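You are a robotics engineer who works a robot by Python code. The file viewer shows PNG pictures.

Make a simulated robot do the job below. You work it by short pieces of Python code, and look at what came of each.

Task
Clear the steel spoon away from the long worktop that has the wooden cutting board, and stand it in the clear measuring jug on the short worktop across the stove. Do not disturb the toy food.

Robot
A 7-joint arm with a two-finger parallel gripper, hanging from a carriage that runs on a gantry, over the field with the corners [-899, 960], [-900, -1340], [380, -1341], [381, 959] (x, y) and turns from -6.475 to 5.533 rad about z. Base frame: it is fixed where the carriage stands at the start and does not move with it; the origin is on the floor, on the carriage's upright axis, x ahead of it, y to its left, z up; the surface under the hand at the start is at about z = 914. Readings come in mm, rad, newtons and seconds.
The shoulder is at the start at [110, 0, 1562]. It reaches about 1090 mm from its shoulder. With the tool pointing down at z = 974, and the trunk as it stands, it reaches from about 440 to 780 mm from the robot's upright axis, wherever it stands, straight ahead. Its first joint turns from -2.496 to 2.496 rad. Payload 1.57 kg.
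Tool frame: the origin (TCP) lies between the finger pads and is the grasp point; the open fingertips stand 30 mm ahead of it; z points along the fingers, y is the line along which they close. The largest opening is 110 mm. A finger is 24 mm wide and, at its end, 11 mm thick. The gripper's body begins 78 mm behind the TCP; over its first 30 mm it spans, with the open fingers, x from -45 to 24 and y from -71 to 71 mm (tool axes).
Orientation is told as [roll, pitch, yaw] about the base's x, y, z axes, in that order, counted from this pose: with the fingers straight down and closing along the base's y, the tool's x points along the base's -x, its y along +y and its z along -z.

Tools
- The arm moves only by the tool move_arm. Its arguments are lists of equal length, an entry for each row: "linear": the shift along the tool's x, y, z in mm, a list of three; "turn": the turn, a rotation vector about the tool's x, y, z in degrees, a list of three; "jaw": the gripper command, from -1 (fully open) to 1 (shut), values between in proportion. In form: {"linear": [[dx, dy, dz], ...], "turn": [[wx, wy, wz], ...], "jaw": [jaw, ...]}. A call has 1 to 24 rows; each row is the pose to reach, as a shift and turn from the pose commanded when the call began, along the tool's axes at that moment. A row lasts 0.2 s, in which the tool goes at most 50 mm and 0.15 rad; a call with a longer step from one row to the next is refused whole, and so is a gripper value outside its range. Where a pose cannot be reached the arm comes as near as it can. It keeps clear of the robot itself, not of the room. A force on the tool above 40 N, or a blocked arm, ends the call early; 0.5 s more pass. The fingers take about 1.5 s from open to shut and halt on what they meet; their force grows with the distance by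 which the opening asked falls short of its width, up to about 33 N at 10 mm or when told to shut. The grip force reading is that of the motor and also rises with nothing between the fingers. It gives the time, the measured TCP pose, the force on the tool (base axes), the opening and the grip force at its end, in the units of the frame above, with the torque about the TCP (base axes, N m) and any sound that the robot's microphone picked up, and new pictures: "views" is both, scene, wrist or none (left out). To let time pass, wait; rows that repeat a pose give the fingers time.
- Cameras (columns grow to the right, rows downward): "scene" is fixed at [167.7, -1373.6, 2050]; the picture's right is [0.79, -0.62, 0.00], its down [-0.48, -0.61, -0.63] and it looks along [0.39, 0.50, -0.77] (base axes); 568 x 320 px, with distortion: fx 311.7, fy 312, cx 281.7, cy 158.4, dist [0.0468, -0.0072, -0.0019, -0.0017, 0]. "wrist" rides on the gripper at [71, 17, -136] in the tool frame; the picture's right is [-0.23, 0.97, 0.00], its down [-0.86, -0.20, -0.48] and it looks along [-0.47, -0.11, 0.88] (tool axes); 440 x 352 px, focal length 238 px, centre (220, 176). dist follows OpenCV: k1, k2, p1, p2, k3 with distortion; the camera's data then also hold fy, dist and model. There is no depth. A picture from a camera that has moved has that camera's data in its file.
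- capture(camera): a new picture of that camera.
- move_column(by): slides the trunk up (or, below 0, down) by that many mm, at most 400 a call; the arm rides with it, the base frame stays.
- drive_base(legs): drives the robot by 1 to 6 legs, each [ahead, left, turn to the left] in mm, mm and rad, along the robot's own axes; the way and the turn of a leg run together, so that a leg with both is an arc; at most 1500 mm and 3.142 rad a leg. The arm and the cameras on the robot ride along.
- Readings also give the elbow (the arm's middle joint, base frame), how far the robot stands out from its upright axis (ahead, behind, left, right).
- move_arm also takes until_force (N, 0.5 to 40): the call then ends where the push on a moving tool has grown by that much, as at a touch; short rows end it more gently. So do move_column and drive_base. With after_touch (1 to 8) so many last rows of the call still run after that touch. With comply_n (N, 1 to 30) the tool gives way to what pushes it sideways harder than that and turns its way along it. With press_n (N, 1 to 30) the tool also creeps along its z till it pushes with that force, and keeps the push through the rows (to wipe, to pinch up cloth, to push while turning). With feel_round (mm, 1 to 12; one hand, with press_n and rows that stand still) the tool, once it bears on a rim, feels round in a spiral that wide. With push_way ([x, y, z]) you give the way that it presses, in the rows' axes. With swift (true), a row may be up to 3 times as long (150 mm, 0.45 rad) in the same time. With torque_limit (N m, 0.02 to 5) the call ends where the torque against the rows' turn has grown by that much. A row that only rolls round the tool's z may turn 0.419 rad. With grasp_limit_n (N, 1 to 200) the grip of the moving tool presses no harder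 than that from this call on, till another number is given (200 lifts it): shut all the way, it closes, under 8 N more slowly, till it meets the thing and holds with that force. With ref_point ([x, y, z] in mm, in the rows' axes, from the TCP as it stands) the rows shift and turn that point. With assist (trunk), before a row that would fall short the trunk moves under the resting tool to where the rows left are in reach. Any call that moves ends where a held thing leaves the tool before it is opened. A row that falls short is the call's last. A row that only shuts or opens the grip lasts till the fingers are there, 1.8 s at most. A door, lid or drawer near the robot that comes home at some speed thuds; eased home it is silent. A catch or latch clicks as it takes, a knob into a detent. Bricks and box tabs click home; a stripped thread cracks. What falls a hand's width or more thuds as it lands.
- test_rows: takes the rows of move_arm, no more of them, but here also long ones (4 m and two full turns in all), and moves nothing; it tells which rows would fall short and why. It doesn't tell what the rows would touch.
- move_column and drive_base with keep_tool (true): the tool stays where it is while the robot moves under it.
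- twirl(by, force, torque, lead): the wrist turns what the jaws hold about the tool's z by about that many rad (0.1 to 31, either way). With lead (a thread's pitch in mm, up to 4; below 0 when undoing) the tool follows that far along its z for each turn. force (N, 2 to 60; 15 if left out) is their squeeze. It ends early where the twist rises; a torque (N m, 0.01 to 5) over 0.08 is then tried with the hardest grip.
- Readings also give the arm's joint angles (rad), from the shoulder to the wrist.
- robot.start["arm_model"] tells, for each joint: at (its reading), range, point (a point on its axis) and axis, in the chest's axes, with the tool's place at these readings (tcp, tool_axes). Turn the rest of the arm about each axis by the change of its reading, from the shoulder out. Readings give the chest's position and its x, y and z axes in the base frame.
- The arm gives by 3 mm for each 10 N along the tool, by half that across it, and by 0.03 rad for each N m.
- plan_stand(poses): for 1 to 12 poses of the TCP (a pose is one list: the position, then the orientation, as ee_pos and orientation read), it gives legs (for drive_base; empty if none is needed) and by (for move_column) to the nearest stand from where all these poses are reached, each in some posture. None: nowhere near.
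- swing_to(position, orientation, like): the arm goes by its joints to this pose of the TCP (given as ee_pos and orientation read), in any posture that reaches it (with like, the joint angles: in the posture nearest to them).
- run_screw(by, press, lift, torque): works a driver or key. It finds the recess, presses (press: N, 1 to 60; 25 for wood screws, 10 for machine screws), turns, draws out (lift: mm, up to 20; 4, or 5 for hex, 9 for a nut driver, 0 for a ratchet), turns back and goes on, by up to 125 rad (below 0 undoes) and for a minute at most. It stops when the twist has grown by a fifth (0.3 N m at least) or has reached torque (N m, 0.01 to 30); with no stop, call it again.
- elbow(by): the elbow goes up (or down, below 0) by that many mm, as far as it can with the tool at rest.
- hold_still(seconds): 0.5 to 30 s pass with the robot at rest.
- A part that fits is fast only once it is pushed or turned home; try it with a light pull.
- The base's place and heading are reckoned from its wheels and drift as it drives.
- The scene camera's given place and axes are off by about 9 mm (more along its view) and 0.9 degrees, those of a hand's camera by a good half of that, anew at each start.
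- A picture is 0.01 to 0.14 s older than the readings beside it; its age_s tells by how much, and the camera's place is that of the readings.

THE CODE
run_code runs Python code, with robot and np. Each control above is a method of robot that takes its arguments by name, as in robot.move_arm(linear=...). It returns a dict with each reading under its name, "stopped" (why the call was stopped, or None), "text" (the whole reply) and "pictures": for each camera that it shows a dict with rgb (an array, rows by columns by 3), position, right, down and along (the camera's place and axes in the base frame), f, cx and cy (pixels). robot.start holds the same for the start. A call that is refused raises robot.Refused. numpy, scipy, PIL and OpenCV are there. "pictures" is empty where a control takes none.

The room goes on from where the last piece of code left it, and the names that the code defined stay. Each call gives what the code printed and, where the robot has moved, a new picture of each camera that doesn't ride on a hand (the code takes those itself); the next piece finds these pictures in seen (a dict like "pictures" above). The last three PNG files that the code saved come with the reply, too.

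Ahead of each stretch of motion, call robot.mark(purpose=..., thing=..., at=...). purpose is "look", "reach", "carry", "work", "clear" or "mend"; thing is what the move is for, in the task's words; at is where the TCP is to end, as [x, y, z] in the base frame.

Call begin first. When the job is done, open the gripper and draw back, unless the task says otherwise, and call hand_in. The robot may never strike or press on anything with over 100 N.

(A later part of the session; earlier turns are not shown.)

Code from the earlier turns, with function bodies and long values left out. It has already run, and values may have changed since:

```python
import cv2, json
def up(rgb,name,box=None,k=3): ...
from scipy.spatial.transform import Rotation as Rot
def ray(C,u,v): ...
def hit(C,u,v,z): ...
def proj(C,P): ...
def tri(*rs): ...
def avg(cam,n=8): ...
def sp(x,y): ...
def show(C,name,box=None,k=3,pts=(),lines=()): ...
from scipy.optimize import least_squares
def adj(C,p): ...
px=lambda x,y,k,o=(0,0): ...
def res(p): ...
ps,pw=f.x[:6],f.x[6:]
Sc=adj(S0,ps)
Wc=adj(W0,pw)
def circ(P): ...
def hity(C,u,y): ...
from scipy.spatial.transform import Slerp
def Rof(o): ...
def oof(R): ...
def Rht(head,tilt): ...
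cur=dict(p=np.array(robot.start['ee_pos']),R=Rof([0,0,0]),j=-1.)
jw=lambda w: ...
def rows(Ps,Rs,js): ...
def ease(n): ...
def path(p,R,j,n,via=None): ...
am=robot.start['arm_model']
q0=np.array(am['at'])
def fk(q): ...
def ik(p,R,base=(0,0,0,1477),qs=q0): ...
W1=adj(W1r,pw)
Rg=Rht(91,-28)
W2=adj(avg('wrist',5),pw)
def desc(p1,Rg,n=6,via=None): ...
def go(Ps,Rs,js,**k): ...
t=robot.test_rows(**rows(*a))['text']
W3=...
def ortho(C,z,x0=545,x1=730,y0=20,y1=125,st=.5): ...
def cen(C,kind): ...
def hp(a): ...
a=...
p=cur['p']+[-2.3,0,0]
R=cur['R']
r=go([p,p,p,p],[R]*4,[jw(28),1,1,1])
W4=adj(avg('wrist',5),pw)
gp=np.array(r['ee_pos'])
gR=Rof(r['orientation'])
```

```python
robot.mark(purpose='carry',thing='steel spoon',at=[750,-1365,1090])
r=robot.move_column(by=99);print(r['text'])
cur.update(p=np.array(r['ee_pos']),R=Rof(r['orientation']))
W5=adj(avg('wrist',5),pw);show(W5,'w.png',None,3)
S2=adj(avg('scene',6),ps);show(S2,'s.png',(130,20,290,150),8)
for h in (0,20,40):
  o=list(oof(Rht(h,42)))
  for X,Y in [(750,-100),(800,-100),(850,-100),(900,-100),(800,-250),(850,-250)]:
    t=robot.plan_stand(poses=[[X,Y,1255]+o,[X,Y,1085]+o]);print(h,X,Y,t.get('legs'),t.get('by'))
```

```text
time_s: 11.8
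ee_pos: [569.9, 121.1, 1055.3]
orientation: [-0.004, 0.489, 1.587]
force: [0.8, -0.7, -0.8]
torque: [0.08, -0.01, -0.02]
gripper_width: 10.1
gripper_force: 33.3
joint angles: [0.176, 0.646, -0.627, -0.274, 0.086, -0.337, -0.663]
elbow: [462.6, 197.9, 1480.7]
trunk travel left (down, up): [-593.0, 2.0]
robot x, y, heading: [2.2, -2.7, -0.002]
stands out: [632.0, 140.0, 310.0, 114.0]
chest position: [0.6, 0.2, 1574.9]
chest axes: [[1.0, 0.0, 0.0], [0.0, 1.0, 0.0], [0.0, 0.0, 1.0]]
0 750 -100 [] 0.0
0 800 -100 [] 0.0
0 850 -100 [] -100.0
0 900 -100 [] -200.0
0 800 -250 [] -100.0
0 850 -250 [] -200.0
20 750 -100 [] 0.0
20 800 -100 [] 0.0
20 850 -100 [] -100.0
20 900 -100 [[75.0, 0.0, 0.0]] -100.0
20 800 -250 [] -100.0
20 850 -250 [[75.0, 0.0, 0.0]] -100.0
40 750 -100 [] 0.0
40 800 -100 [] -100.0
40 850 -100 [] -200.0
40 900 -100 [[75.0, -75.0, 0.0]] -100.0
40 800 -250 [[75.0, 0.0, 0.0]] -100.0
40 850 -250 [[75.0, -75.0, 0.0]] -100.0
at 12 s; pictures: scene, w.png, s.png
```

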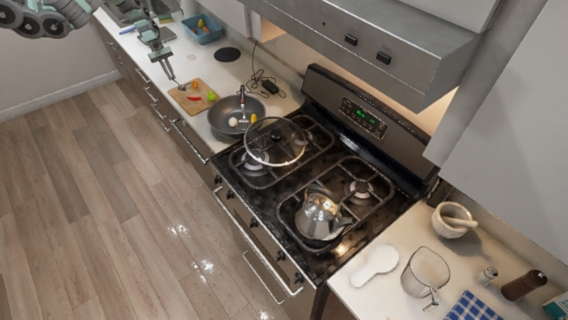

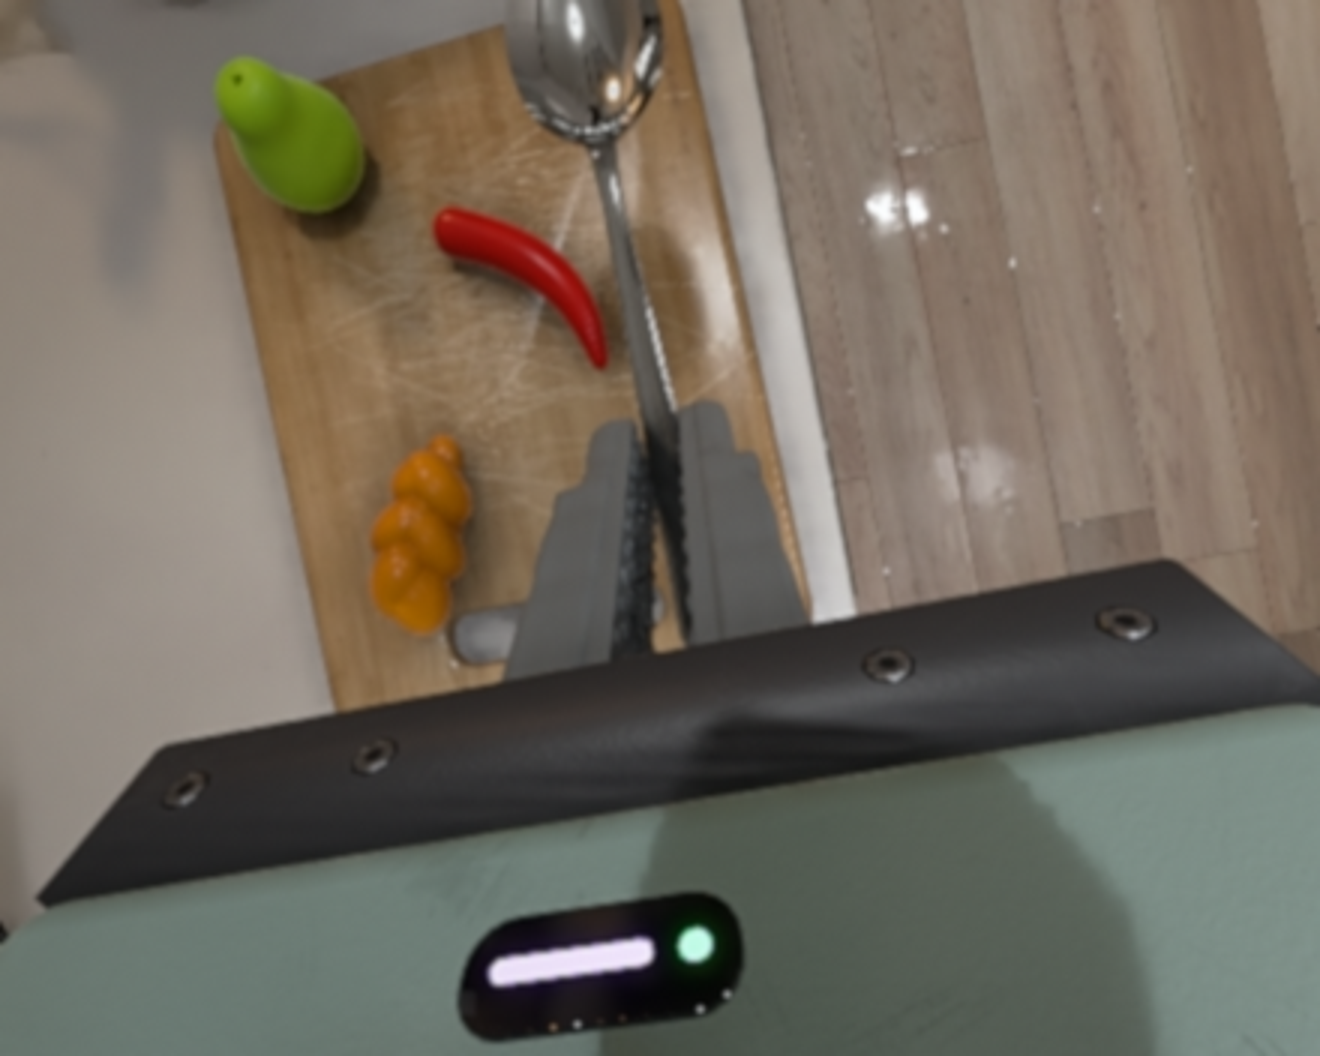

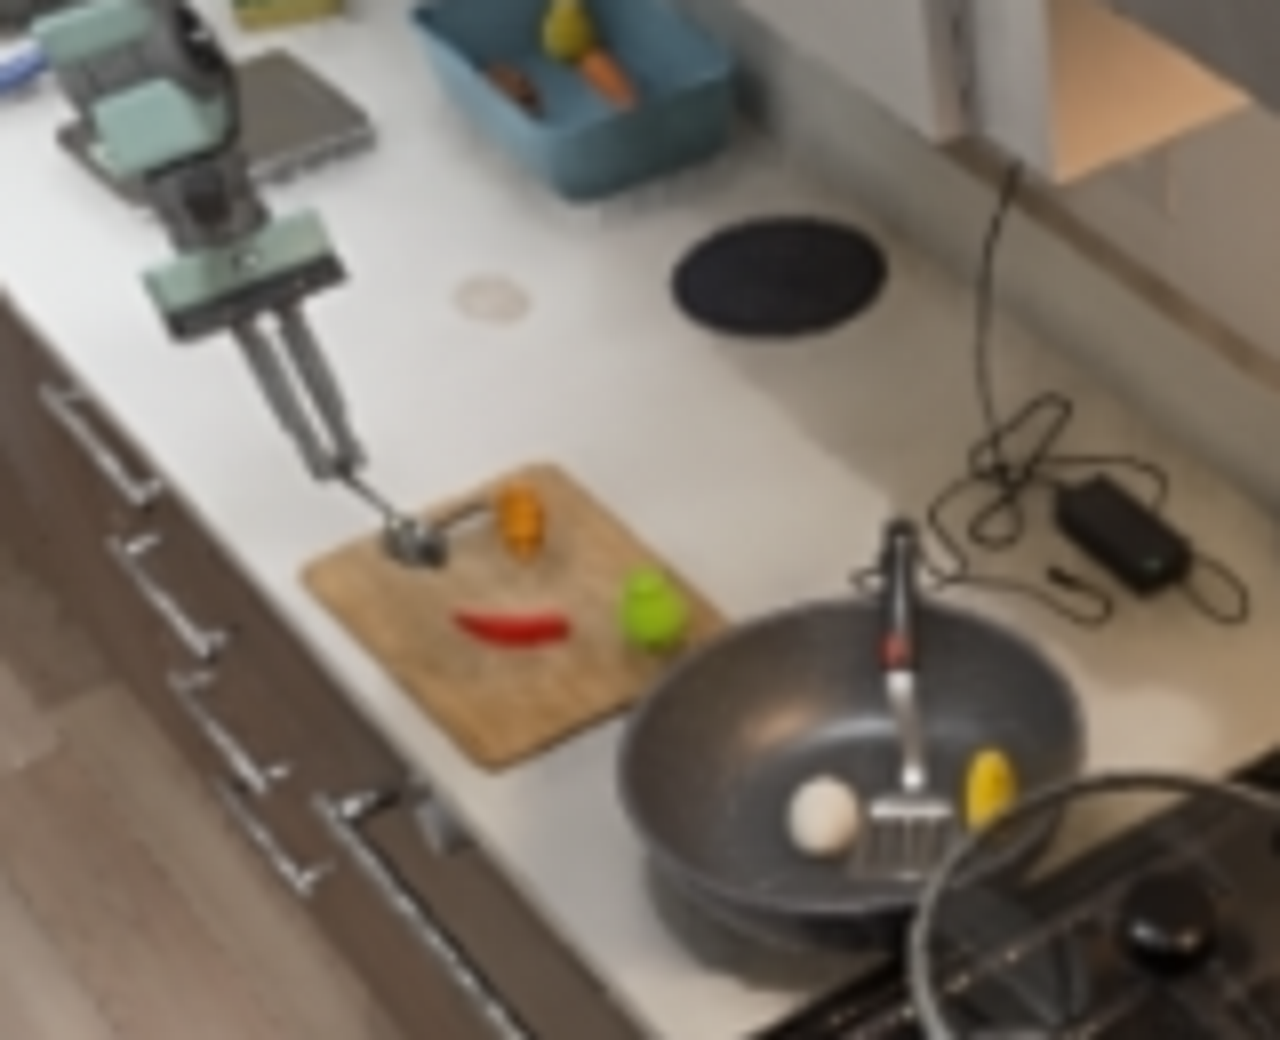

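```python
tipT=gR.T@(np.array([571,-29,934])-gp);endT=gR.T@(np.array([570,157,926])-gp);print(tipT,endT)
J=np.array([753,-1359,0.])
def jugpose(h,tilt,off,ztip,J=J):
    R=Rht(h,tilt);e=np.array([np.cos(np.radians(h)),np.sin(np.radians(h)),0]);return J+off*e+[0,0,ztip]-R@tipT,R
for z in (980,1000,1020): print('pan',z,circ([hit(S2,*px(*u,8,(130,20)),z) for u in [(620,765),(720,630),(880,598),(1030,650),(1083,740),(700,880),(850,910)]])[:2])
print('kettle',[hit(Sc,*px(*u,4,(200,0)),z) for u,z in [((385,880),960),((420,950),960),((480,745),1130)]])
print('lid',[hit(Sc,*px(*u,4,(200,0)),z) for u,z in [((200,625),980),((200,625),1020)]])
for h in (0,20):
  p1,R1=jugpose(h,40,-25,1090);p2,_=jugpose(h,40,-28,915);print(p1,p2)
  for b in [(-30,-1260),(-70,-1260),(-70,-1330),(-110,-1330),(-30,-1150)]:
    B=np.array([b[0],b[1],0]);a=path(p1-B,R1,1,18,via=[(cur['p'][0]+p1[0]-b[0])/2,(cur['p'][1]+p1[1]-b[1])/2,1250])
    print(h,b,robot.test_rows(**rows(a[0]+[(p1+p2)/2-B,p2-B,p2-B-130*R1[:,2]],a[1]+[R1]*3,[1]*21))['text'])
```

```text
[120.66   1.15  89.91] [-47.13  -0.97   9.28]
pan 980 (array([ 713.53, -282.05]), np.float64(145.1601888581621))
pan 1000 (array([ 703.37, -302.39]), np.float64(142.44431375234342))
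pan 1020 (array([ 693.21, -322.74]), np.float64(139.7284386465233))
kettle [array([ 570.49, -928.87,  960.  ]), array([  549.36, -1005.36,   960.  ]), array([ 660.18, -947.23, 1130.  ])]
lid [array([ 605.49, -561.95,  980.  ]), array([ 589.21, -592.17, 1020.  ])]
[  762.64 -1360.15  1236.44] [  759.64 -1360.15  1061.44]
0 (-30, -1260) would fall short: row 2, 3, 4, 5, 6, 7, 8, 9, 10, 11, 12, 13, 14, 15, 16, 17, 18, 19, 20, 21 (row 2: joint 2, 3, 4 at its end (1 is at the shoulder); short by 13.0 mm and 0.052 rad; another posture of the arm reaches the last pose; with assist the robot looks for a place from which the rows are in reach)
0 (-70, -1260) would fall short: row 2, 3, 4, 5, 6, 7, 8, 9, 10, 11, 12, 13, 14, 15, 16, 17, 18, 19, 20, 21 (row 2: joint 2, 3, 4 at its end (1 is at the shoulder); short by 13.0 mm and 0.052 rad; another posture of the arm reaches the last pose; with assist the robot looks for a place from which the rows are in reach)
0 (-70, -1330) would fall short: row 2, 3, 4, 5, 6, 7, 8, 9, 10, 11, 12, 13, 14, 15, 16, 17, 18, 19, 20, 21 (row 2: joint 2, 3, 4 at its end (1 is at the shoulder); short by 12.0 mm and 0.052 rad; another posture of the arm reaches the last pose; with assist the robot looks for a place from which the rows are in reach)
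0 (-110, -1330) would fall short: row 2, 3, 4, 5, 6, 7, 8, 9, 10, 11, 12, 13, 14, 15, 16, 17, 18, 19, 21 (row 2: joint 2, 3, 4 at its end (1 is at the shoulder); short by 12.0 mm and 0.052 rad; another posture of the arm reaches the last pose; with assist the robot looks for a place from which the rows are in reach)
0 (-30, -1150) would fall short: row 2, 3, 4, 5, 6, 7, 8, 9, 10, 11, 12, 13, 14, 15, 16, 17, 18, 19, 20, 21 (row 2: joint 2, 3, 4 at its end (1 is at the shoulder); short by 14.0 mm and 0.052 rad; another posture of the arm reaches the last pose; with assist the robot looks for a place from which the rows are in reach)
[  762.45 -1356.79  1236.44] [  759.63 -1357.81  1061.44]
20 (-30, -1260) would fall short: row 2, 3, 4, 5, 6, 7, 8, 9, 10, 11, 12, 13, 14, 15, 16, 17, 18, 19, 20, 21 (row 2: joint 2, 3, 4 at its end (1 is at the shoulder); short by 13.0 mm and 0.035 rad; another posture of the arm reaches the last pose; with assist the robot looks for a place from which the rows are in reach)
20 (-70, -1260) would fall short: row 2, 3, 4, 5, 6, 7, 8, 9, 10, 11, 12, 13, 14, 15, 16, 17, 18, 19, 20, 21 (row 2: joint 2, 3, 4 at its end (1 is at the shoulder); short by 13.0 mm and 0.035 rad; another posture of the arm reaches the last pose; with assist the robot looks for a place from which the rows are in reach)
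20 (-70, -1330) would fall short: row 2, 3, 4, 5, 6, 7, 8, 9, 10, 11, 12, 13, 14, 15, 16, 17, 18, 19, 20, 21 (row 2: joint 2, 3, 4 at its end (1 is at the shoulder); short by 13.0 mm and 0.035 rad; another posture of the arm reaches the last pose; with assist the robot looks for a place from which the rows are in reach)
20 (-110, -1330) would fall short: row 2, 3, 4, 5, 6, 7, 8, 9, 10, 11, 12, 13, 14, 15, 16, 17, 18, 19, 21 (row 2: joint 2, 3, 4 at its end (1 is at the shoulder); short by 12.0 mm and 0.035 rad; another posture of the arm reaches the last pose; with assist the robot looks for a place from which the rows are in reach)
20 (-30, -1150) would fall short: row 2, 3, 4, 5, 6, 7, 8, 9, 10, 11, 12, 13, 14, 15, 16, 17, 18, 19, 20, 21 (row 2: joint 2, 3, 4 at its end (1 is at the shoulder); short by 13.0 mm and 0.035 rad; another posture of the arm reaches the last pose; with assist the robot looks for a place from which the rows are in reach)
at 12 s; pictures: scene
```

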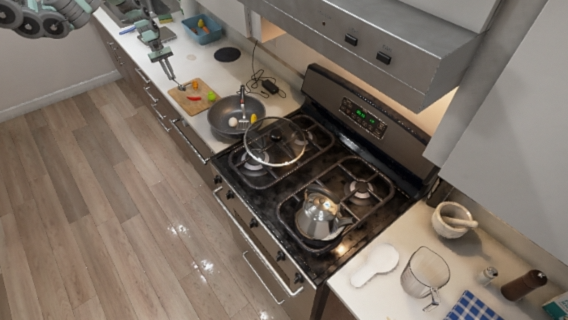

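```python
def Ry(a): c,s=np.cos(a),np.sin(a);return np.array([[c,0,s],[0,1,0],[-s,0,c]])
def Rz(a): c,s=np.cos(a),np.sin(a);return np.array([[c,-s,0],[s,c,0],[0,0,1]])
def Rx(a): c,s=np.cos(a),np.sin(a);return np.array([[1,0,0],[0,c,-s],[0,s,c]])
def fk0(q):
    p=np.array([110,0,0.]);R=Rz(-q[0])@Ry(np.pi/2);L=65.15;pts=[p]
    for M,n in ((Ry(-q[1]),3),(Rz(-q[2]),2),(Ry(-q[3]),4)):
        for i in range(n): last=p;R=R@M;p=p+L*R[:,0]
        pts.append(last)
    pts.append(p);R=R@Rx(q[4]);p=p+59.3*R[:,0];M=Ry(-q[5])
    for l in (L,L,60): last=p;R=R@M;p=p+l*R[:,0]
    pts+=[last,p];R=R@Rx(q[6]);return p+173*R[:,0],R,np.array(pts)
RT=fk0(q0)[1].T@np.array(am['tool_axes']).T
def fk(q): p,R,P=fk0(q);return p,R@RT,P
print(fk(q0)[0],fk(np.array(r['joint angles']))[0]+r['chest position'],r['ee_pos'],oof(fk(np.array(r['joint angles']))[1]))
qn=np.array(r['joint angles'])
for h in (-20,0,20,45):
  p1,R1=jugpose(h,40,-25,1090);p2,_=jugpose(h,40,-28,915)
  for b in [(-30,-1330),(-70,-1330),(-110,-1330),(-30,-1150),(100,-950)]:
    out=[];q=qn
    for p in (p1,p2,p2-130*R1[:,2]):
        q,e,m,P=ik(p,R1,(b[0],b[1],0,1575),q);out.append((round(e),round(float(m),2)))
        if p is p1:q1=q
    print(h,b,out,q1)
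```

```text
[ 722.89  313.14 -347.06] [ 571.51  121.05 1055.5 ] [569.9, 121.1, 1055.3] [-0.01  0.49  1.58]
-20 (-30, -1330) [(71, 1.0), (0, 1.0), (105, 1.0)] [ 0.79  0.65 -0.63 -0.11 -0.17 -0.3   0.97]
-20 (-70, -1330) [(38, 1.0), (0, 0.94), (76, 1.0)] [ 0.79  0.65 -0.63 -0.11 -0.2  -0.28  0.98]
-20 (-110, -1330) [(5, 1.0), (0, 0.7), (46, 1.0)] [ 0.8   0.65 -0.63 -0.12 -0.24 -0.25  1.01]
-20 (-30, -1150) [(53, 1.0), (0, 1.0), (100, 1.0)] [ 1.15  0.65 -0.63 -0.11  0.08 -0.23  0.48]
-20 (100, -950) [(62, 1.0), (0, 1.0), (99, 1.0)] [ 1.64  0.65 -0.63 -0.11  0.63 -0.23 -0.35]
0 (-30, -1330) [(78, 1.0), (6, 1.0), (123, 1.0)] [ 0.94  0.65 -0.63 -0.11  0.25 -0.24  0.24]
0 (-70, -1330) [(45, 1.0), (0, 0.98), (92, 1.0)] [ 0.92  0.65 -0.63 -0.11  0.2  -0.22  0.29]
0 (-110, -1330) [(12, 1.0), (0, 0.73), (60, 1.0)] [ 0.91  0.65 -0.63 -0.12  0.15 -0.19  0.34]
0 (-30, -1150) [(42, 1.0), (0, 0.96), (81, 1.0)] [ 1.28  0.65 -0.63 -0.12  0.61 -0.21 -0.33]
0 (100, -950) [(32, 1.0), (0, 0.9), (50, 1.0)] [ 1.72  0.65 -0.63 -0.12  0.98 -0.26 -0.97]
20 (-30, -1330) [(60, 1.0), (0, 1.0), (92, 1.0)] [ 1.07  0.65 -0.63 -0.12  0.76 -0.24 -0.56]
20 (-70, -1330) [(29, 1.0), (0, 0.9), (64, 1.0)] [ 1.04  0.65 -0.63 -0.12  0.72 -0.21 -0.51]
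20 (-110, -1330) [(0, 0.86), (0, 0.49), (0, 0.8)] [ 0.9   0.34 -0.54  0.18 -0.23 -0.44 -0.42]
20 (-30, -1150) [(13, 1.0), (0, 0.75), (33, 1.0)] [ 1.36  0.65 -0.63 -0.12  0.96 -0.25 -0.96]
20 (100, -950) [(0, 0.85), (0, 0.63), (0, 0.93)] [ 1.66  0.36 -0.53  0.17  0.17 -0.54 -1.04]
45 (-30, -1330) [(16, 1.0), (0, 0.82), (24, 1.0)] [ 1.15  0.65 -0.63 -0.12  1.06 -0.29 -1.19]
45 (-70, -1330) [(0, 0.81), (0, 0.56), (0, 0.88)] [ 0.99  0.37 -0.51  0.15  0.15 -0.49 -0.88]
45 (-110, -1330) [(0, 0.69), (3, 0.59), (0, 0.8)] [ 0.83  0.48 -0.39  0.05  0.45 -0.4  -0.93]
45 (-30, -1150) [(0, 0.95), (0, 0.58), (0, 0.77)] [ 1.07  0.62 -0.38 -0.14  0.96 -0.36 -1.51]
45 (100, -950) [(0, 0.8), (21, 0.7), (9, 0.81)] [ 1.26  0.51 -0.22  0.02  0.68 -0.54 -1.58]
at 12 s; pictures: none, as the robot has not moved
```

```python
box=np.array([[x,y,z] for x in(-45,24) for y in(-71,71) for z in(-78,-125)]+[[x,y,-260] for x in(-65,65) for y in(-45,45)])
def cab(p,R):
    Q=p+box@R.T;return min(np.hypot(np.maximum(0,xc-Q[:,0]),np.maximum(0,zc-Q[:,2])).min() for xc,zc in((803,1370),(775,1400)))
def jpath(qa,qb,pa,Ra,pb,Rb,o,n):
    Ps=[];Rs=[];ea=pa-fk(qa)[0]-o;eb=pb-fk(qb)[0]-o
    for t in ease(n):
        p,R,_=fk(qa+(qb-qa)*t);Ps.append(p+o+(1-t)*ea+t*eb);Rs.append(R)
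    Rs[-1]=Rb;return Ps,Rs,[1]*n
for h in (25,35,45):
  for t1 in (42,48):
    p1,R1=jugpose(h,t1,-22,1088);p2,R2=jugpose(h,40,-28,912)
    for b in [(-90,-1330),(-120,-1330),(-70,-1200)]:
        B=np.array([b[0],b[1],0]);q,e,m,P=ik(p1,R1,(b[0],b[1],0,1575),np.array([.9,.5,-.4,0,.45,-.4,-.9]))
        a=jpath(qn,q,cur['p'],cur['R'],p1-B,R1,np.array([0,0,1575]),18)
        t=robot.test_rows(**rows(a[0]+[(p1+p2)/2-B,p2-B,p2-B-110*R2[:,2]],a[1]+[Rht(h,(t1+40)/2),R2,R2],[1]*21))['text']
        print(h,t1,b,round(e),round(m,2),q,'cab',round(min(cab(p+B,R) for p,R in zip(a[0],a[1]))),t[:130])
```

```text
25 42 (-90, -1330) 0 0.96 [ 1.    0.3  -0.61  0.2  -0.28 -0.46 -0.59] cab 51 would fall short: row 16, 17, 18, 21 (row 16: joint 2, 3 at its end (1 is at the shoulder); short by 39.0 mm and 0.087 rad; anothe
25 42 (-120, -1330) 0 0.75 [ 0.82  0.35 -0.47  0.19 -0.07 -0.44 -0.54] cab 51 every row is in reach
25 42 (-70, -1200) 0 0.79 [ 0.9   0.31 -0.38  0.27  0.07 -0.54 -0.77] cab 28 would fall short: row 21 (row 21: joint 3 at its end (1 is at the shoulder); short by 21.0 mm and 0.0 rad; another posture of the 
25 48 (-90, -1330) 0 0.79 [ 0.62  0.24 -0.38  0.36 -0.04 -0.54 -0.72] cab 41 every row is in reach
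25 48 (-120, -1330) 0 0.98 [ 1.09  0.3  -0.62  0.16 -0.18 -0.4  -0.63] cab 70 would fall short: row 16, 17, 18 (row 16: joint 2, 3 at its end (1 is at the shoulder); short by 10.0 mm and 0.017 rad; another po
25 48 (-70, -1200) 0 0.8 [ 0.89  0.27 -0.37  0.32  0.14 -0.55 -0.85] cab 34 every row is in reach
35 42 (-90, -1330) 0 0.82 [ 0.95  0.34 -0.52  0.19 -0.   -0.48 -0.74] cab 42 every row is in reach
35 42 (-120, -1330) 0 0.74 [ 0.91  0.43 -0.46  0.08  0.24 -0.39 -0.71] cab 44 every row is in reach
35 42 (-70, -1200) 0 0.76 [ 1.15  0.41 -0.48  0.11  0.29 -0.45 -0.91] cab 41 every row is in reach
35 48 (-90, -1330) 0 0.79 [ 0.74  0.27 -0.39  0.31  0.11 -0.54 -0.85] cab 43 every row is in reach
35 48 (-120, -1330) 0 0.82 [ 1.01  0.36 -0.51  0.14  0.14 -0.41 -0.8 ] cab 59 every row is in reach
35 48 (-70, -1200) 0 0.74 [ 1.16  0.34 -0.47  0.19  0.25 -0.49 -0.99] cab 45 every row is in reach
45 42 (-90, -1330) 0 0.77 [ 0.99  0.43 -0.48  0.09  0.33 -0.42 -0.91] cab 31 every row is in reach
45 42 (-120, -1330) 0 0.72 [ 0.8   0.5  -0.36  0.02  0.55 -0.37 -1.  ] cab 31 would fall short: row 20 (row 20: the arm can't take that pose from this posture; short by 32.0 mm and 0.0 rad; another posture of
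45 42 (-70, -1200) 0 0.69 [ 1.03  0.48 -0.37  0.04  0.57 -0.44 -1.16] cab 30 would fall short: row 20 (row 20: the arm can't take that pose from this posture; short by 22.0 mm and 0.0 rad; another posture of
45 48 (-90, -1330) 0 0.75 [ 0.88  0.33 -0.41  0.22  0.28 -0.51 -0.98] cab 45 every row is in reach
45 48 (-120, -1330) 0 0.69 [ 0.97  0.47 -0.44  0.03  0.59 -0.36 -1.07] cab 50 would fall short: row 20 (row 20: the arm can't take that pose from this posture; short by 29.0 mm and 0.017 rad; another posture 
45 48 (-70, -1200) 0 0.7 [ 1.16  0.49 -0.42  0.01  0.71 -0.4  -1.28] cab 47 would fall short: row 20 (row 20: the arm can't take that pose from this posture; short by 23.0 mm and 0.017 rad; another posture
at 12 s; pictures: scene
```

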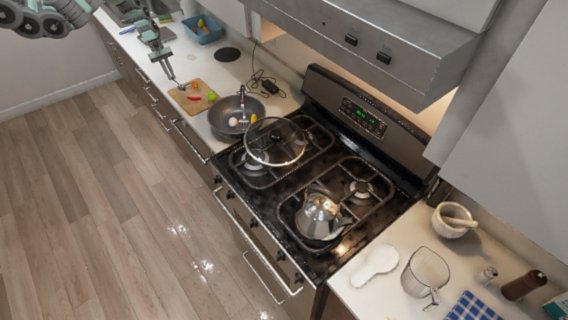

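```python
print('pan floor',hit(S2,*px(865,815,8,(130,20)),918))
h=35;p1,R1=jugpose(h,48,-22,1090);p2,R2=jugpose(h,40,-28,912)
b=(-95,-1270);B=np.array([b[0],b[1],0]);q,e,m,P=ik(p1,R1,(b[0],b[1],0,1575),np.array([.9,.5,-.4,0,.45,-.4,-.9]));print(q,P.round())
a=jpath(qn,q,cur['p'],cur['R'],p1-B,R1,np.array([0,0,1575]),18)
print(robot.test_rows(**rows(a[0]+[(p1+p2)/2-B,p2-B,p2-B-110*R2[:,2]],a[1]+[Rht(h,44),R2,R2],[1]*21))['text'])
for p,R in zip(a[0],a[1]):
    T=p+B+R@tipT;Q=p+B+box@R.T
    print((p+B).round(),T.round(),'jug d',round(np.linalg.norm((T-J)[:2])),'kettle',round(np.linalg.norm(Q[:,:2]-[640,-985],axis=1).min()),round(Q[:,2].min()),'cab',round(cab(p+B,R)))
```

```text
pan floor [ 715.46 -282.18  918.  ]
[ 0.9   0.31 -0.4   0.24  0.21 -0.51 -0.9 ] [[   15. -1270.  1575.]
 [   51. -1316.  1460.]
 [  133. -1379.  1386.]
 [  380. -1420.  1362.]
 [  433. -1445.  1390.]
 [  605. -1464.  1396.]
 [  642. -1438.  1356.]]
every row is in reach
[  475. -1145.  1054.] [  476. -1293.  1029.] jug d 285 kettle 114 1102 cab 270
[  476. -1132.  1050.] [  475. -1279.  1019.] jug d 289 kettle 107 1102 cab 267
[  480. -1112.  1046.] [  475. -1256.  1005.] jug d 296 kettle 95 1101 cab 260
[  488. -1085.  1044.] [  478. -1225.   990.] jug d 306 kettle 78 1105 cab 248
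[  505. -1057.  1049.] [  487. -1188.   978.] jug d 316 kettle 55 1115 cab 228
[  528. -1036.  1059.] [  503. -1157.   973.] jug d 321 kettle 30 1131 cab 195
[  556. -1024.  1075.] [  525. -1133.   976.] jug d 321 kettle 17 1146 cab 161
[  588. -1023.  1095.] [  553. -1118.   983.] jug d 313 kettle 43 1161 cab 128
[  623. -1033.  1116.] [  584. -1114.   995.] jug d 298 kettle 72 1178 cab 99
[  657. -1056.  1139.] [  617. -1121.  1009.] jug d 274 kettle 52 1196 cab 78
[  688. -1089.  1161.] [  650. -1141.  1025.] jug d 241 kettle 71 1214 cab 65
[  715. -1133.  1182.] [  680. -1172.  1041.] jug d 201 kettle 117 1230 cab 60
[  736. -1186.  1201.] [  706. -1213.  1056.] jug d 153 kettle 172 1245 cab 56
[  749. -1246.  1217.] [  724. -1264.  1070.] jug d 99 kettle 232 1258 cab 48
[  752. -1297.  1228.] [  733. -1309.  1080.] jug d 54 kettle 279 1266 cab 50
[  751. -1334.  1235.] [  735. -1343.  1086.] jug d 24 kettle 313 1271 cab 55
[  748. -1357.  1239.] [  735. -1364.  1089.] jug d 19 kettle 333 1273 cab 57
[  747. -1365.  1240.] [  735. -1372.  1090.] jug d 22 kettle 340 1274 cab 58
at 12 s; pictures: scene
```

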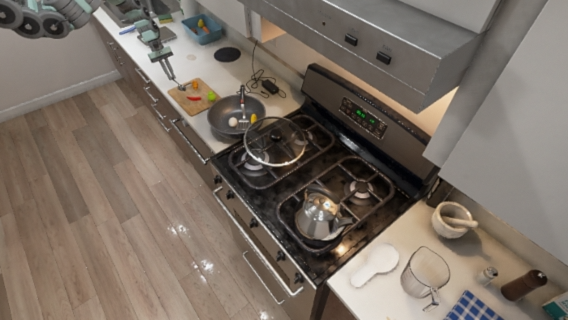

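```python
def cub(p1,R1,n,f1,z1,f2,z2,g=1):
    s=np.clip(ease(n),0,1);p0=cur['p'];d=p1-p0;c1=p0+d*[f1,f1,z1];c2=p0+d*[f2,f2,z2]
    Ps=[(1-t)**3*p0+3*t*(1-t)**2*c1+3*t*t*(1-t)*c2+t**3*p1 for t in s]
    return Ps,list(Slerp([0,1],Rot.from_matrix([cur['R'],R1]))(s**g).as_matrix()),[1]*n
def clr(a,B):
    jd=[];kd=[];cb=[]
    for p,R in zip(a[0],a[1]):
        T=p+B+R@tipT;Q=np.vstack([p+B+box@R.T,p+B+R@endT,T])
        jd.append(np.hypot(max(0,np.linalg.norm((T-J)[:2])-65),max(0,T[2]-1060)))
        kd.append(np.hypot(np.maximum(0,np.linalg.norm(Q[:,:2]-[640,-985],axis=1)-100),np.maximum(0,Q[:,2]-1150)).min());cb.append(cab(p+B,R))
    return round(min(jd)),round(min(kd)),round(min(cb))
p1,R1=jugpose(h,48,-22,1095)
for b in [(-110,-1320),(-95,-1270)]:
  B=np.array([b[0],b[1],0])
  for par in [(.33,.3,.66,1,1),(.4,.1,.66,1,1),(.33,.3,.66,1,1.4),(.4,.15,.66,1,1.4),(.4,.15,.7,.9,1.8),(.5,0,.7,1,1.4)]:
    a=cub(p1-B,R1,20,*par)
    t=robot.test_rows(**rows(a[0]+[(p1+p2)/2-B,p2-B,p2-B-110*R2[:,2]],a[1]+[Rht(h,44),R2,R2],[1]*23))['text']
    print(b,par,clr(a,B),t[:140])
```

```text
(-110, -1320) (0.33, 0.3, 0.66, 1, 1) (34, 60, 54) would fall short: row 2, 3, 4, 5, 6, 7, 8, 9, 10, 11, 12, 13, 14, 15, 16, 17, 18, 19, 20, 21 (row 2: joint 2, 3, 4 at its end (1 is at the s
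(-110, -1320) (0.4, 0.1, 0.66, 1, 1) (32, 59, 54) would fall short: row 3, 4, 5, 6, 7, 8, 9, 10, 11, 12, 13, 14, 15, 16, 17, 18, 19, 20, 21 (row 3: joint 2, 3, 4 at its end (1 is at the shou
(-110, -1320) (0.33, 0.3, 0.66, 1, 1.4) (35, 58, 53) would fall short: row 4, 5, 6, 7, 8, 9, 10, 11, 12, 13, 14, 15, 16, 17, 18, 19, 20, 21 (row 4: joint 2, 3 at its end (1 is at the shoulder);
(-110, -1320) (0.4, 0.15, 0.66, 1, 1.4) (35, 58, 53) would fall short: row 6, 7, 8, 9, 10, 11, 12, 13, 14, 15, 16, 17, 18, 19, 20 (row 6: joint 2, 3 at its end (1 is at the shoulder); short by 
(-110, -1320) (0.4, 0.15, 0.7, 0.9, 1.8) (33, 56, 50) every row is in reach
(-110, -1320) (0.5, 0, 0.7, 1, 1.4) (34, 57, 52) would fall short: row 9, 10, 11, 12, 13, 14 (row 9: joint 2, 3 at its end (1 is at the shoulder); short by 18.0 mm and 0.07 rad; another pos
(-95, -1270) (0.33, 0.3, 0.66, 1, 1) (34, 15, 54) would fall short: row 2, 3, 4, 5, 6, 7, 8, 9, 10, 11, 12, 13, 14, 15, 16, 17, 18, 19, 20, 21, 22 (row 2: joint 2, 3, 4 at its end (1 is at t
(-95, -1270) (0.4, 0.1, 0.66, 1, 1) (31, 15, 54) would fall short: row 3, 4, 5, 6, 7, 8, 9, 10, 11, 12, 13, 14, 15, 16, 17, 18, 19, 20, 21 (row 3: joint 2, 3, 4 at its end (1 is at the shou
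(-95, -1270) (0.33, 0.3, 0.66, 1, 1.4) (35, 14, 53) would fall short: row 4, 5, 6, 7, 8, 9, 10, 11, 12, 13, 14, 15, 16, 17, 18, 19, 20, 21 (row 4: joint 2, 3 at its end (1 is at the shoulder);
(-95, -1270) (0.4, 0.15, 0.66, 1, 1.4) (35, 13, 53) would fall short: row 5, 6, 7, 8, 9, 10, 11, 12, 13, 14, 15, 16, 17, 18, 19, 20, 21 (row 5: joint 2, 3 at its end (1 is at the shoulder); sh
(-95, -1270) (0.4, 0.15, 0.7, 0.9, 1.8) (33, 11, 49) would fall short: row 7, 8, 9, 10, 11, 12, 13, 14, 15, 16 (row 7: joint 2, 3 at its end (1 is at the shoulder); short by 29.0 mm and 0.07 ra
(-95, -1270) (0.5, 0, 0.7, 1, 1.4) (34, 12, 51) would fall short: row 7, 8, 9, 10, 11, 12, 13, 14, 15, 16, 17 (row 7: joint 2, 3 at its end (1 is at the shoulder); short by 20.0 mm and 0.0
at 12 s; pictures: scene
```

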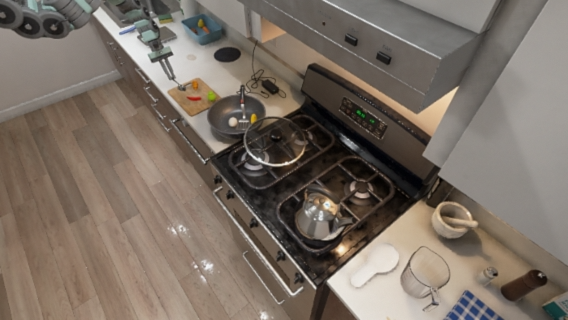

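```python
robot.mark(purpose='carry',thing='steel spoon',at=p2.round().tolist())
r=robot.drive_base(legs=[[-112,-1322,0]]);print(r['text'])
cur.update(p=np.array(r['ee_pos']),R=Rof(r['orientation']))
W6=adj(avg('wrist',5),pw);show(W6,'w.png',None,3,[(516.3,-1168.1,914)],[[(516,-1400,914),(516.3,-1168.1,914),(800,-1168,914)]])
S3=adj(avg('scene',6),ps);show(S3,'s.png',(240,130,480,320),5,[cur['p']+cur['R']@t for t in (tipT,endT,[0,10,30],[0,-10,30])])
```

```text
time_s: 18.2
ee_pos: [438.9, -1217.9, 1056.0]
orientation: [-0.005, 0.49, 1.553]
force: [-0.1, -0.3, -1.2]
torque: [0.07, -0.02, 0.0]
gripper_width: 10.1
gripper_force: 32.8
joint angles: [0.178, 0.648, -0.628, -0.274, 0.091, -0.337, -0.667]
elbow: [336.2, -1139.2, 1482.9]
trunk travel left (down, up): [-593.0, 2.0]
robot x, y, heading: [-131.7, -1320.7, -0.028]
stands out: [632.0, 140.0, 310.0, 114.0]
chest position: [-133.2, -1319.0, 1574.0]
chest axes: [[0.9995, -0.0322, -0.0001], [0.0322, 0.9995, -0.0004], [0.0001, 0.0004, 1.0]]
at 18 s; pictures: scene, w.png, s.png
```

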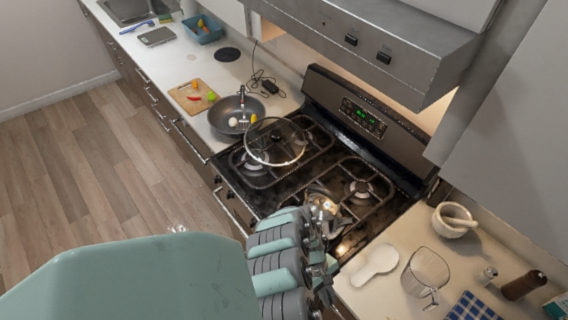

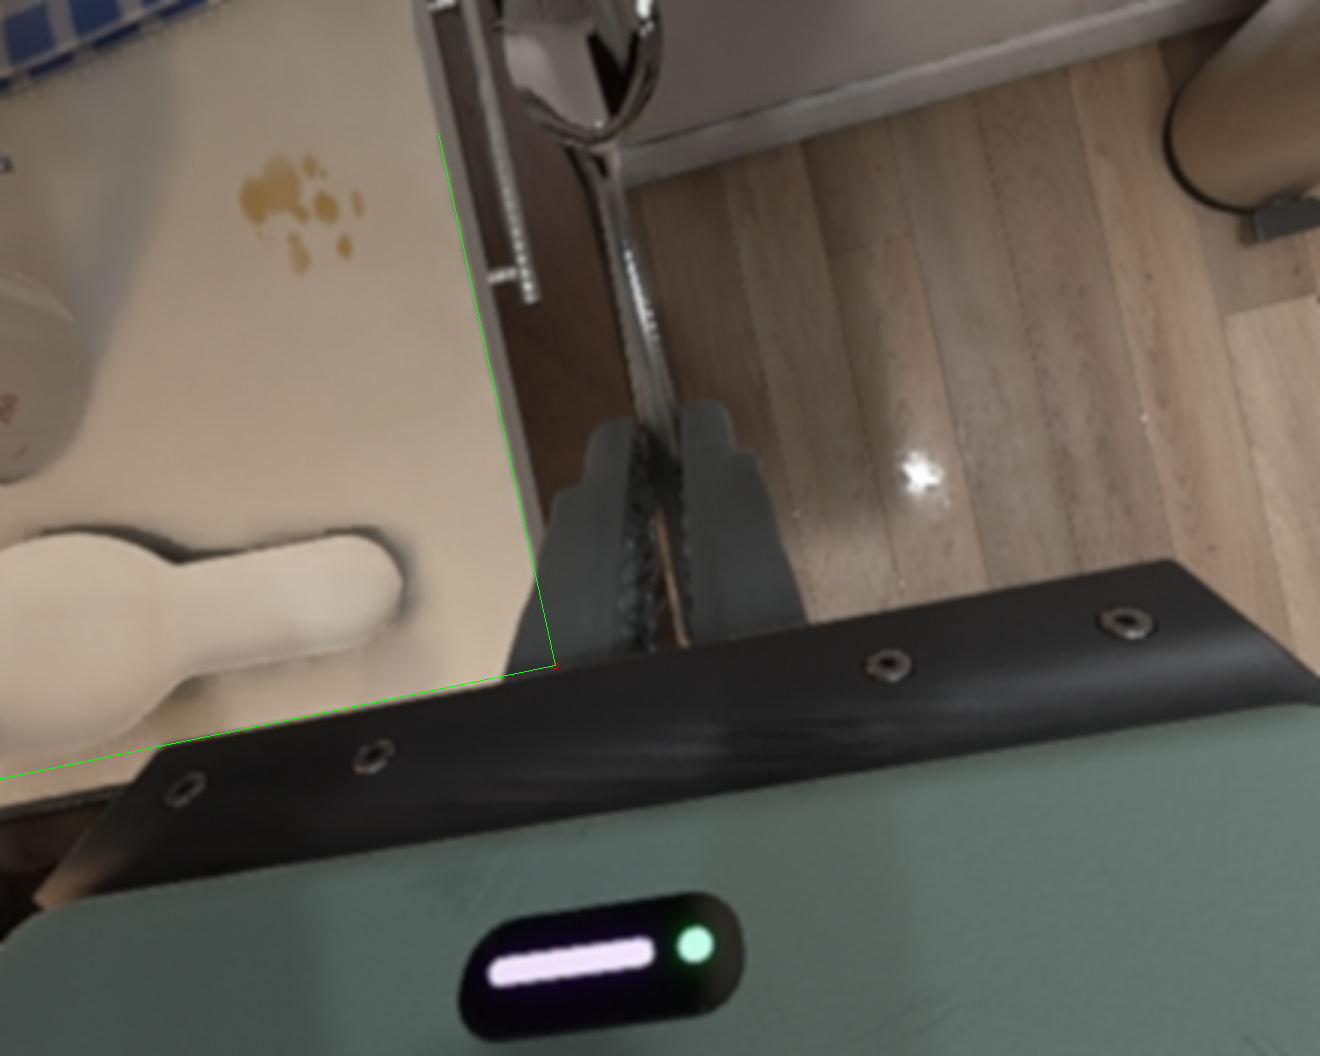

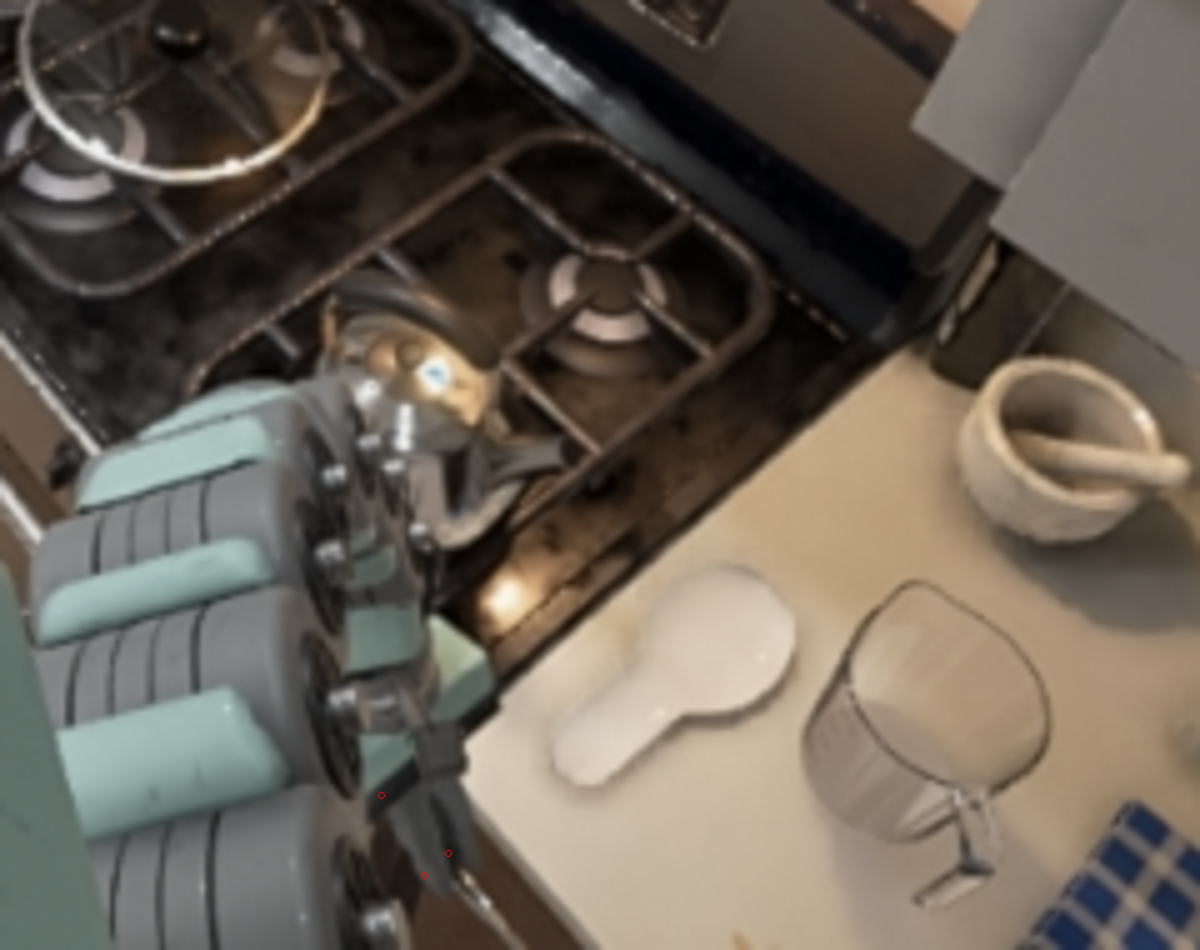

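```python
print('wall',hit(W6,*px(800,143,3),0),hit(W6,*px(1150,42,3),0))
print('stain',hit(W6,*px(300,272,3),914),hit(Sc,*px(88,1042,12,(380,230)),914))
print('rest end',circ([hit(W6,*px(*u,3),924) for u in[(355,535),(390,555),(403,590),(390,622),(355,645)]])[:2],circ([hit(S3,*px(*u,5,(240,130)),924) for u in[(610,780),(585,786),(562,772),(553,745),(565,720)]])[:2])
print('notch',hit(W6,*px(180,564,3),924),hit(S3,*px(680,717,5,(240,130)),924))
fb=[hit(W6,*px(*u,3),916) for u in[(10,483),(45,468),(72,435),(84,390),(82,345)]];print(np.array(fb),circ(fb))
print(least_squares(lambda c:np.linalg.norm(np.array(fb)[:,:2]-c,axis=1)-49,[750,-1350]).x)
print('edge',hit(W6,*px(0,808,3),914),hit(W6,*px(470,300,3),914))
```

```text
wall [  203.73 -1791.28     0.  ] [ -346.89 -1795.21     0.  ]
stain [  590.42 -1359.05   914.  ] [  595.12 -1368.49   914.  ]
rest end (array([  593.77, -1218.71]), np.float64(23.343483216862648)) (array([  601.14, -1228.67]), np.float64(23.996157691576144))
notch [  667.75 -1245.61   924.  ] [  670.54 -1253.33   924.  ]
[[  749.41 -1300.78   916.  ]
 [  730.22 -1303.42   916.  ]
 [  713.28 -1314.87   916.  ]
 [  702.58 -1333.21   916.  ]
 [  698.76 -1353.14   916.  ]] (array([  748.22, -1349.71]), np.float64(49.21732126972933), array([-0.27,  0.46,  0.13, -0.69,  0.36]))
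[  748.05 -1349.54]
edge [  793.24 -1154.62   914.  ] [  518.36 -1327.78   914.  ]
at 18 s; pictures: none, as the robot has not moved
```

```python
J=np.array([748.,-1350,0]);Z=np.zeros(3)
for h in (28,33):
  p1,R1=jugpose(h,48,-20,1095,J);p2,R2=jugpose(h,40,-28,912,J)
  for par in [(.4,.15,.66,1,1.4),(.4,.15,.7,.9,1.5),(.4,.15,.7,.9,1.8),(.45,.1,.7,.9,1.8)]:
    a=cub(p1,R1,20,*par)
    t=robot.test_rows(**rows(a[0]+[(p1+p2)/2,p2,p2-110*R2[:,2]],a[1]+[Rht(h,44),R2,R2],[1]*23))['text']
    st=max(Rot.from_matrix(x.T@y).magnitude() for x,y in zip(a[1],a[1][1:]))
    print(h,par,clr(a,Z),round(st,3),t[:140])
```

```text
28 (0.4, 0.15, 0.66, 1, 1.4) (35, 83, 65) 0.141 would fall short: row 7, 8, 9, 10, 11, 12, 13, 14, 15, 16 (row 7: joint 2, 3 at its end (1 is at the shoulder); short by 28.0 mm and 0.087 r
28 (0.4, 0.15, 0.7, 0.9, 1.5) (31, 82, 65) 0.147 every row is in reach
28 (0.4, 0.15, 0.7, 0.9, 1.8) (33, 81, 61) 0.166 every row is in reach
28 (0.45, 0.1, 0.7, 0.9, 1.8) (33, 80, 61) 0.166 every row is in reach
33 (0.4, 0.15, 0.66, 1, 1.4) (35, 83, 59) 0.137 would fall short: row 7, 8, 9, 10, 11, 12, 13, 14, 15 (row 7: joint 2, 3 at its end (1 is at the shoulder); short by 28.0 mm and 0.087 rad; 
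33 (0.4, 0.15, 0.7, 0.9, 1.5) (31, 82, 58) 0.143 every row is in reach
33 (0.4, 0.15, 0.7, 0.9, 1.8) (33, 81, 56) 0.161 every row is in reach
33 (0.45, 0.1, 0.7, 0.9, 1.8) (33, 80, 55) 0.161 every row is in reach
at 18 s; pictures: scene
```

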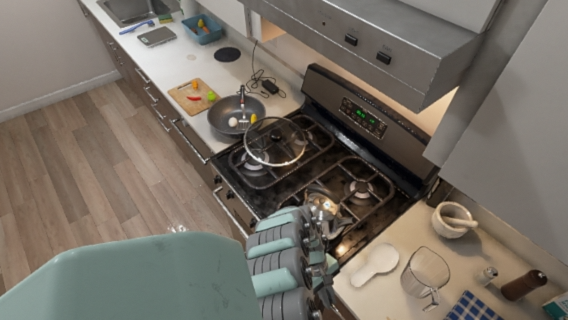

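```python
h=28;p1,R1=jugpose(h,48,-20,1095,J);p2,R2=jugpose(h,40,-28,912,J)
a=cub(p1,R1,23,.42,.13,.7,.9,1.65)
t=robot.test_rows(**rows(*a))['text'];print(t,clr(a,Z))
if t.startswith('every'):
    robot.mark(purpose='carry',thing='steel spoon',at=(p2+[0,0,8]).round().tolist())
    r=go(*a)
    ring=lambda c,rad,z:[(c[0]+rad*np.cos(t),c[1]+rad*np.sin(t),z) for t in np.linspace(0,2*np.pi,40)]
    W7=adj(avg('wrist',5),pw);show(W7,'w.png',None,3,[],[ring(J,59.5,1060)])
    S4=adj(avg('scene',6),ps);show(S4,'s.png',(328,130,568,320),5)
```

```text
every row is in reach (33, 81, 63)
time_s: 23.2
ee_pos: [745.5, -1352.4, 1244.4]
orientation: [-0.005, -0.839, 0.491]
force: [-0.4, -0.3, -0.2]
torque: [0.0, 0.0, -0.01]
gripper_width: 10.1
gripper_force: 32.8
joint angles: [1.061, 0.377, -0.586, 0.103, 0.033, -0.354, -0.611]
elbow: [349.7, -1450.3, 1410.0]
joints allow a turn about the tool's z of: [3.665, -2.269]
trunk travel left (down, up): [-593.0, 2.0]
robot x, y, heading: [-131.6, -1320.2, -0.028]
stands out: [912.0, 140.0, 103.0, 219.0]
chest position: [-133.5, -1319.3, 1574.3]
chest axes: [[0.9995, -0.0322, -0.0001], [0.0322, 0.9995, 0.0], [0.0001, 0.0, 1.0]]
at 23 s; pictures: scene, w.png, s.png
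```

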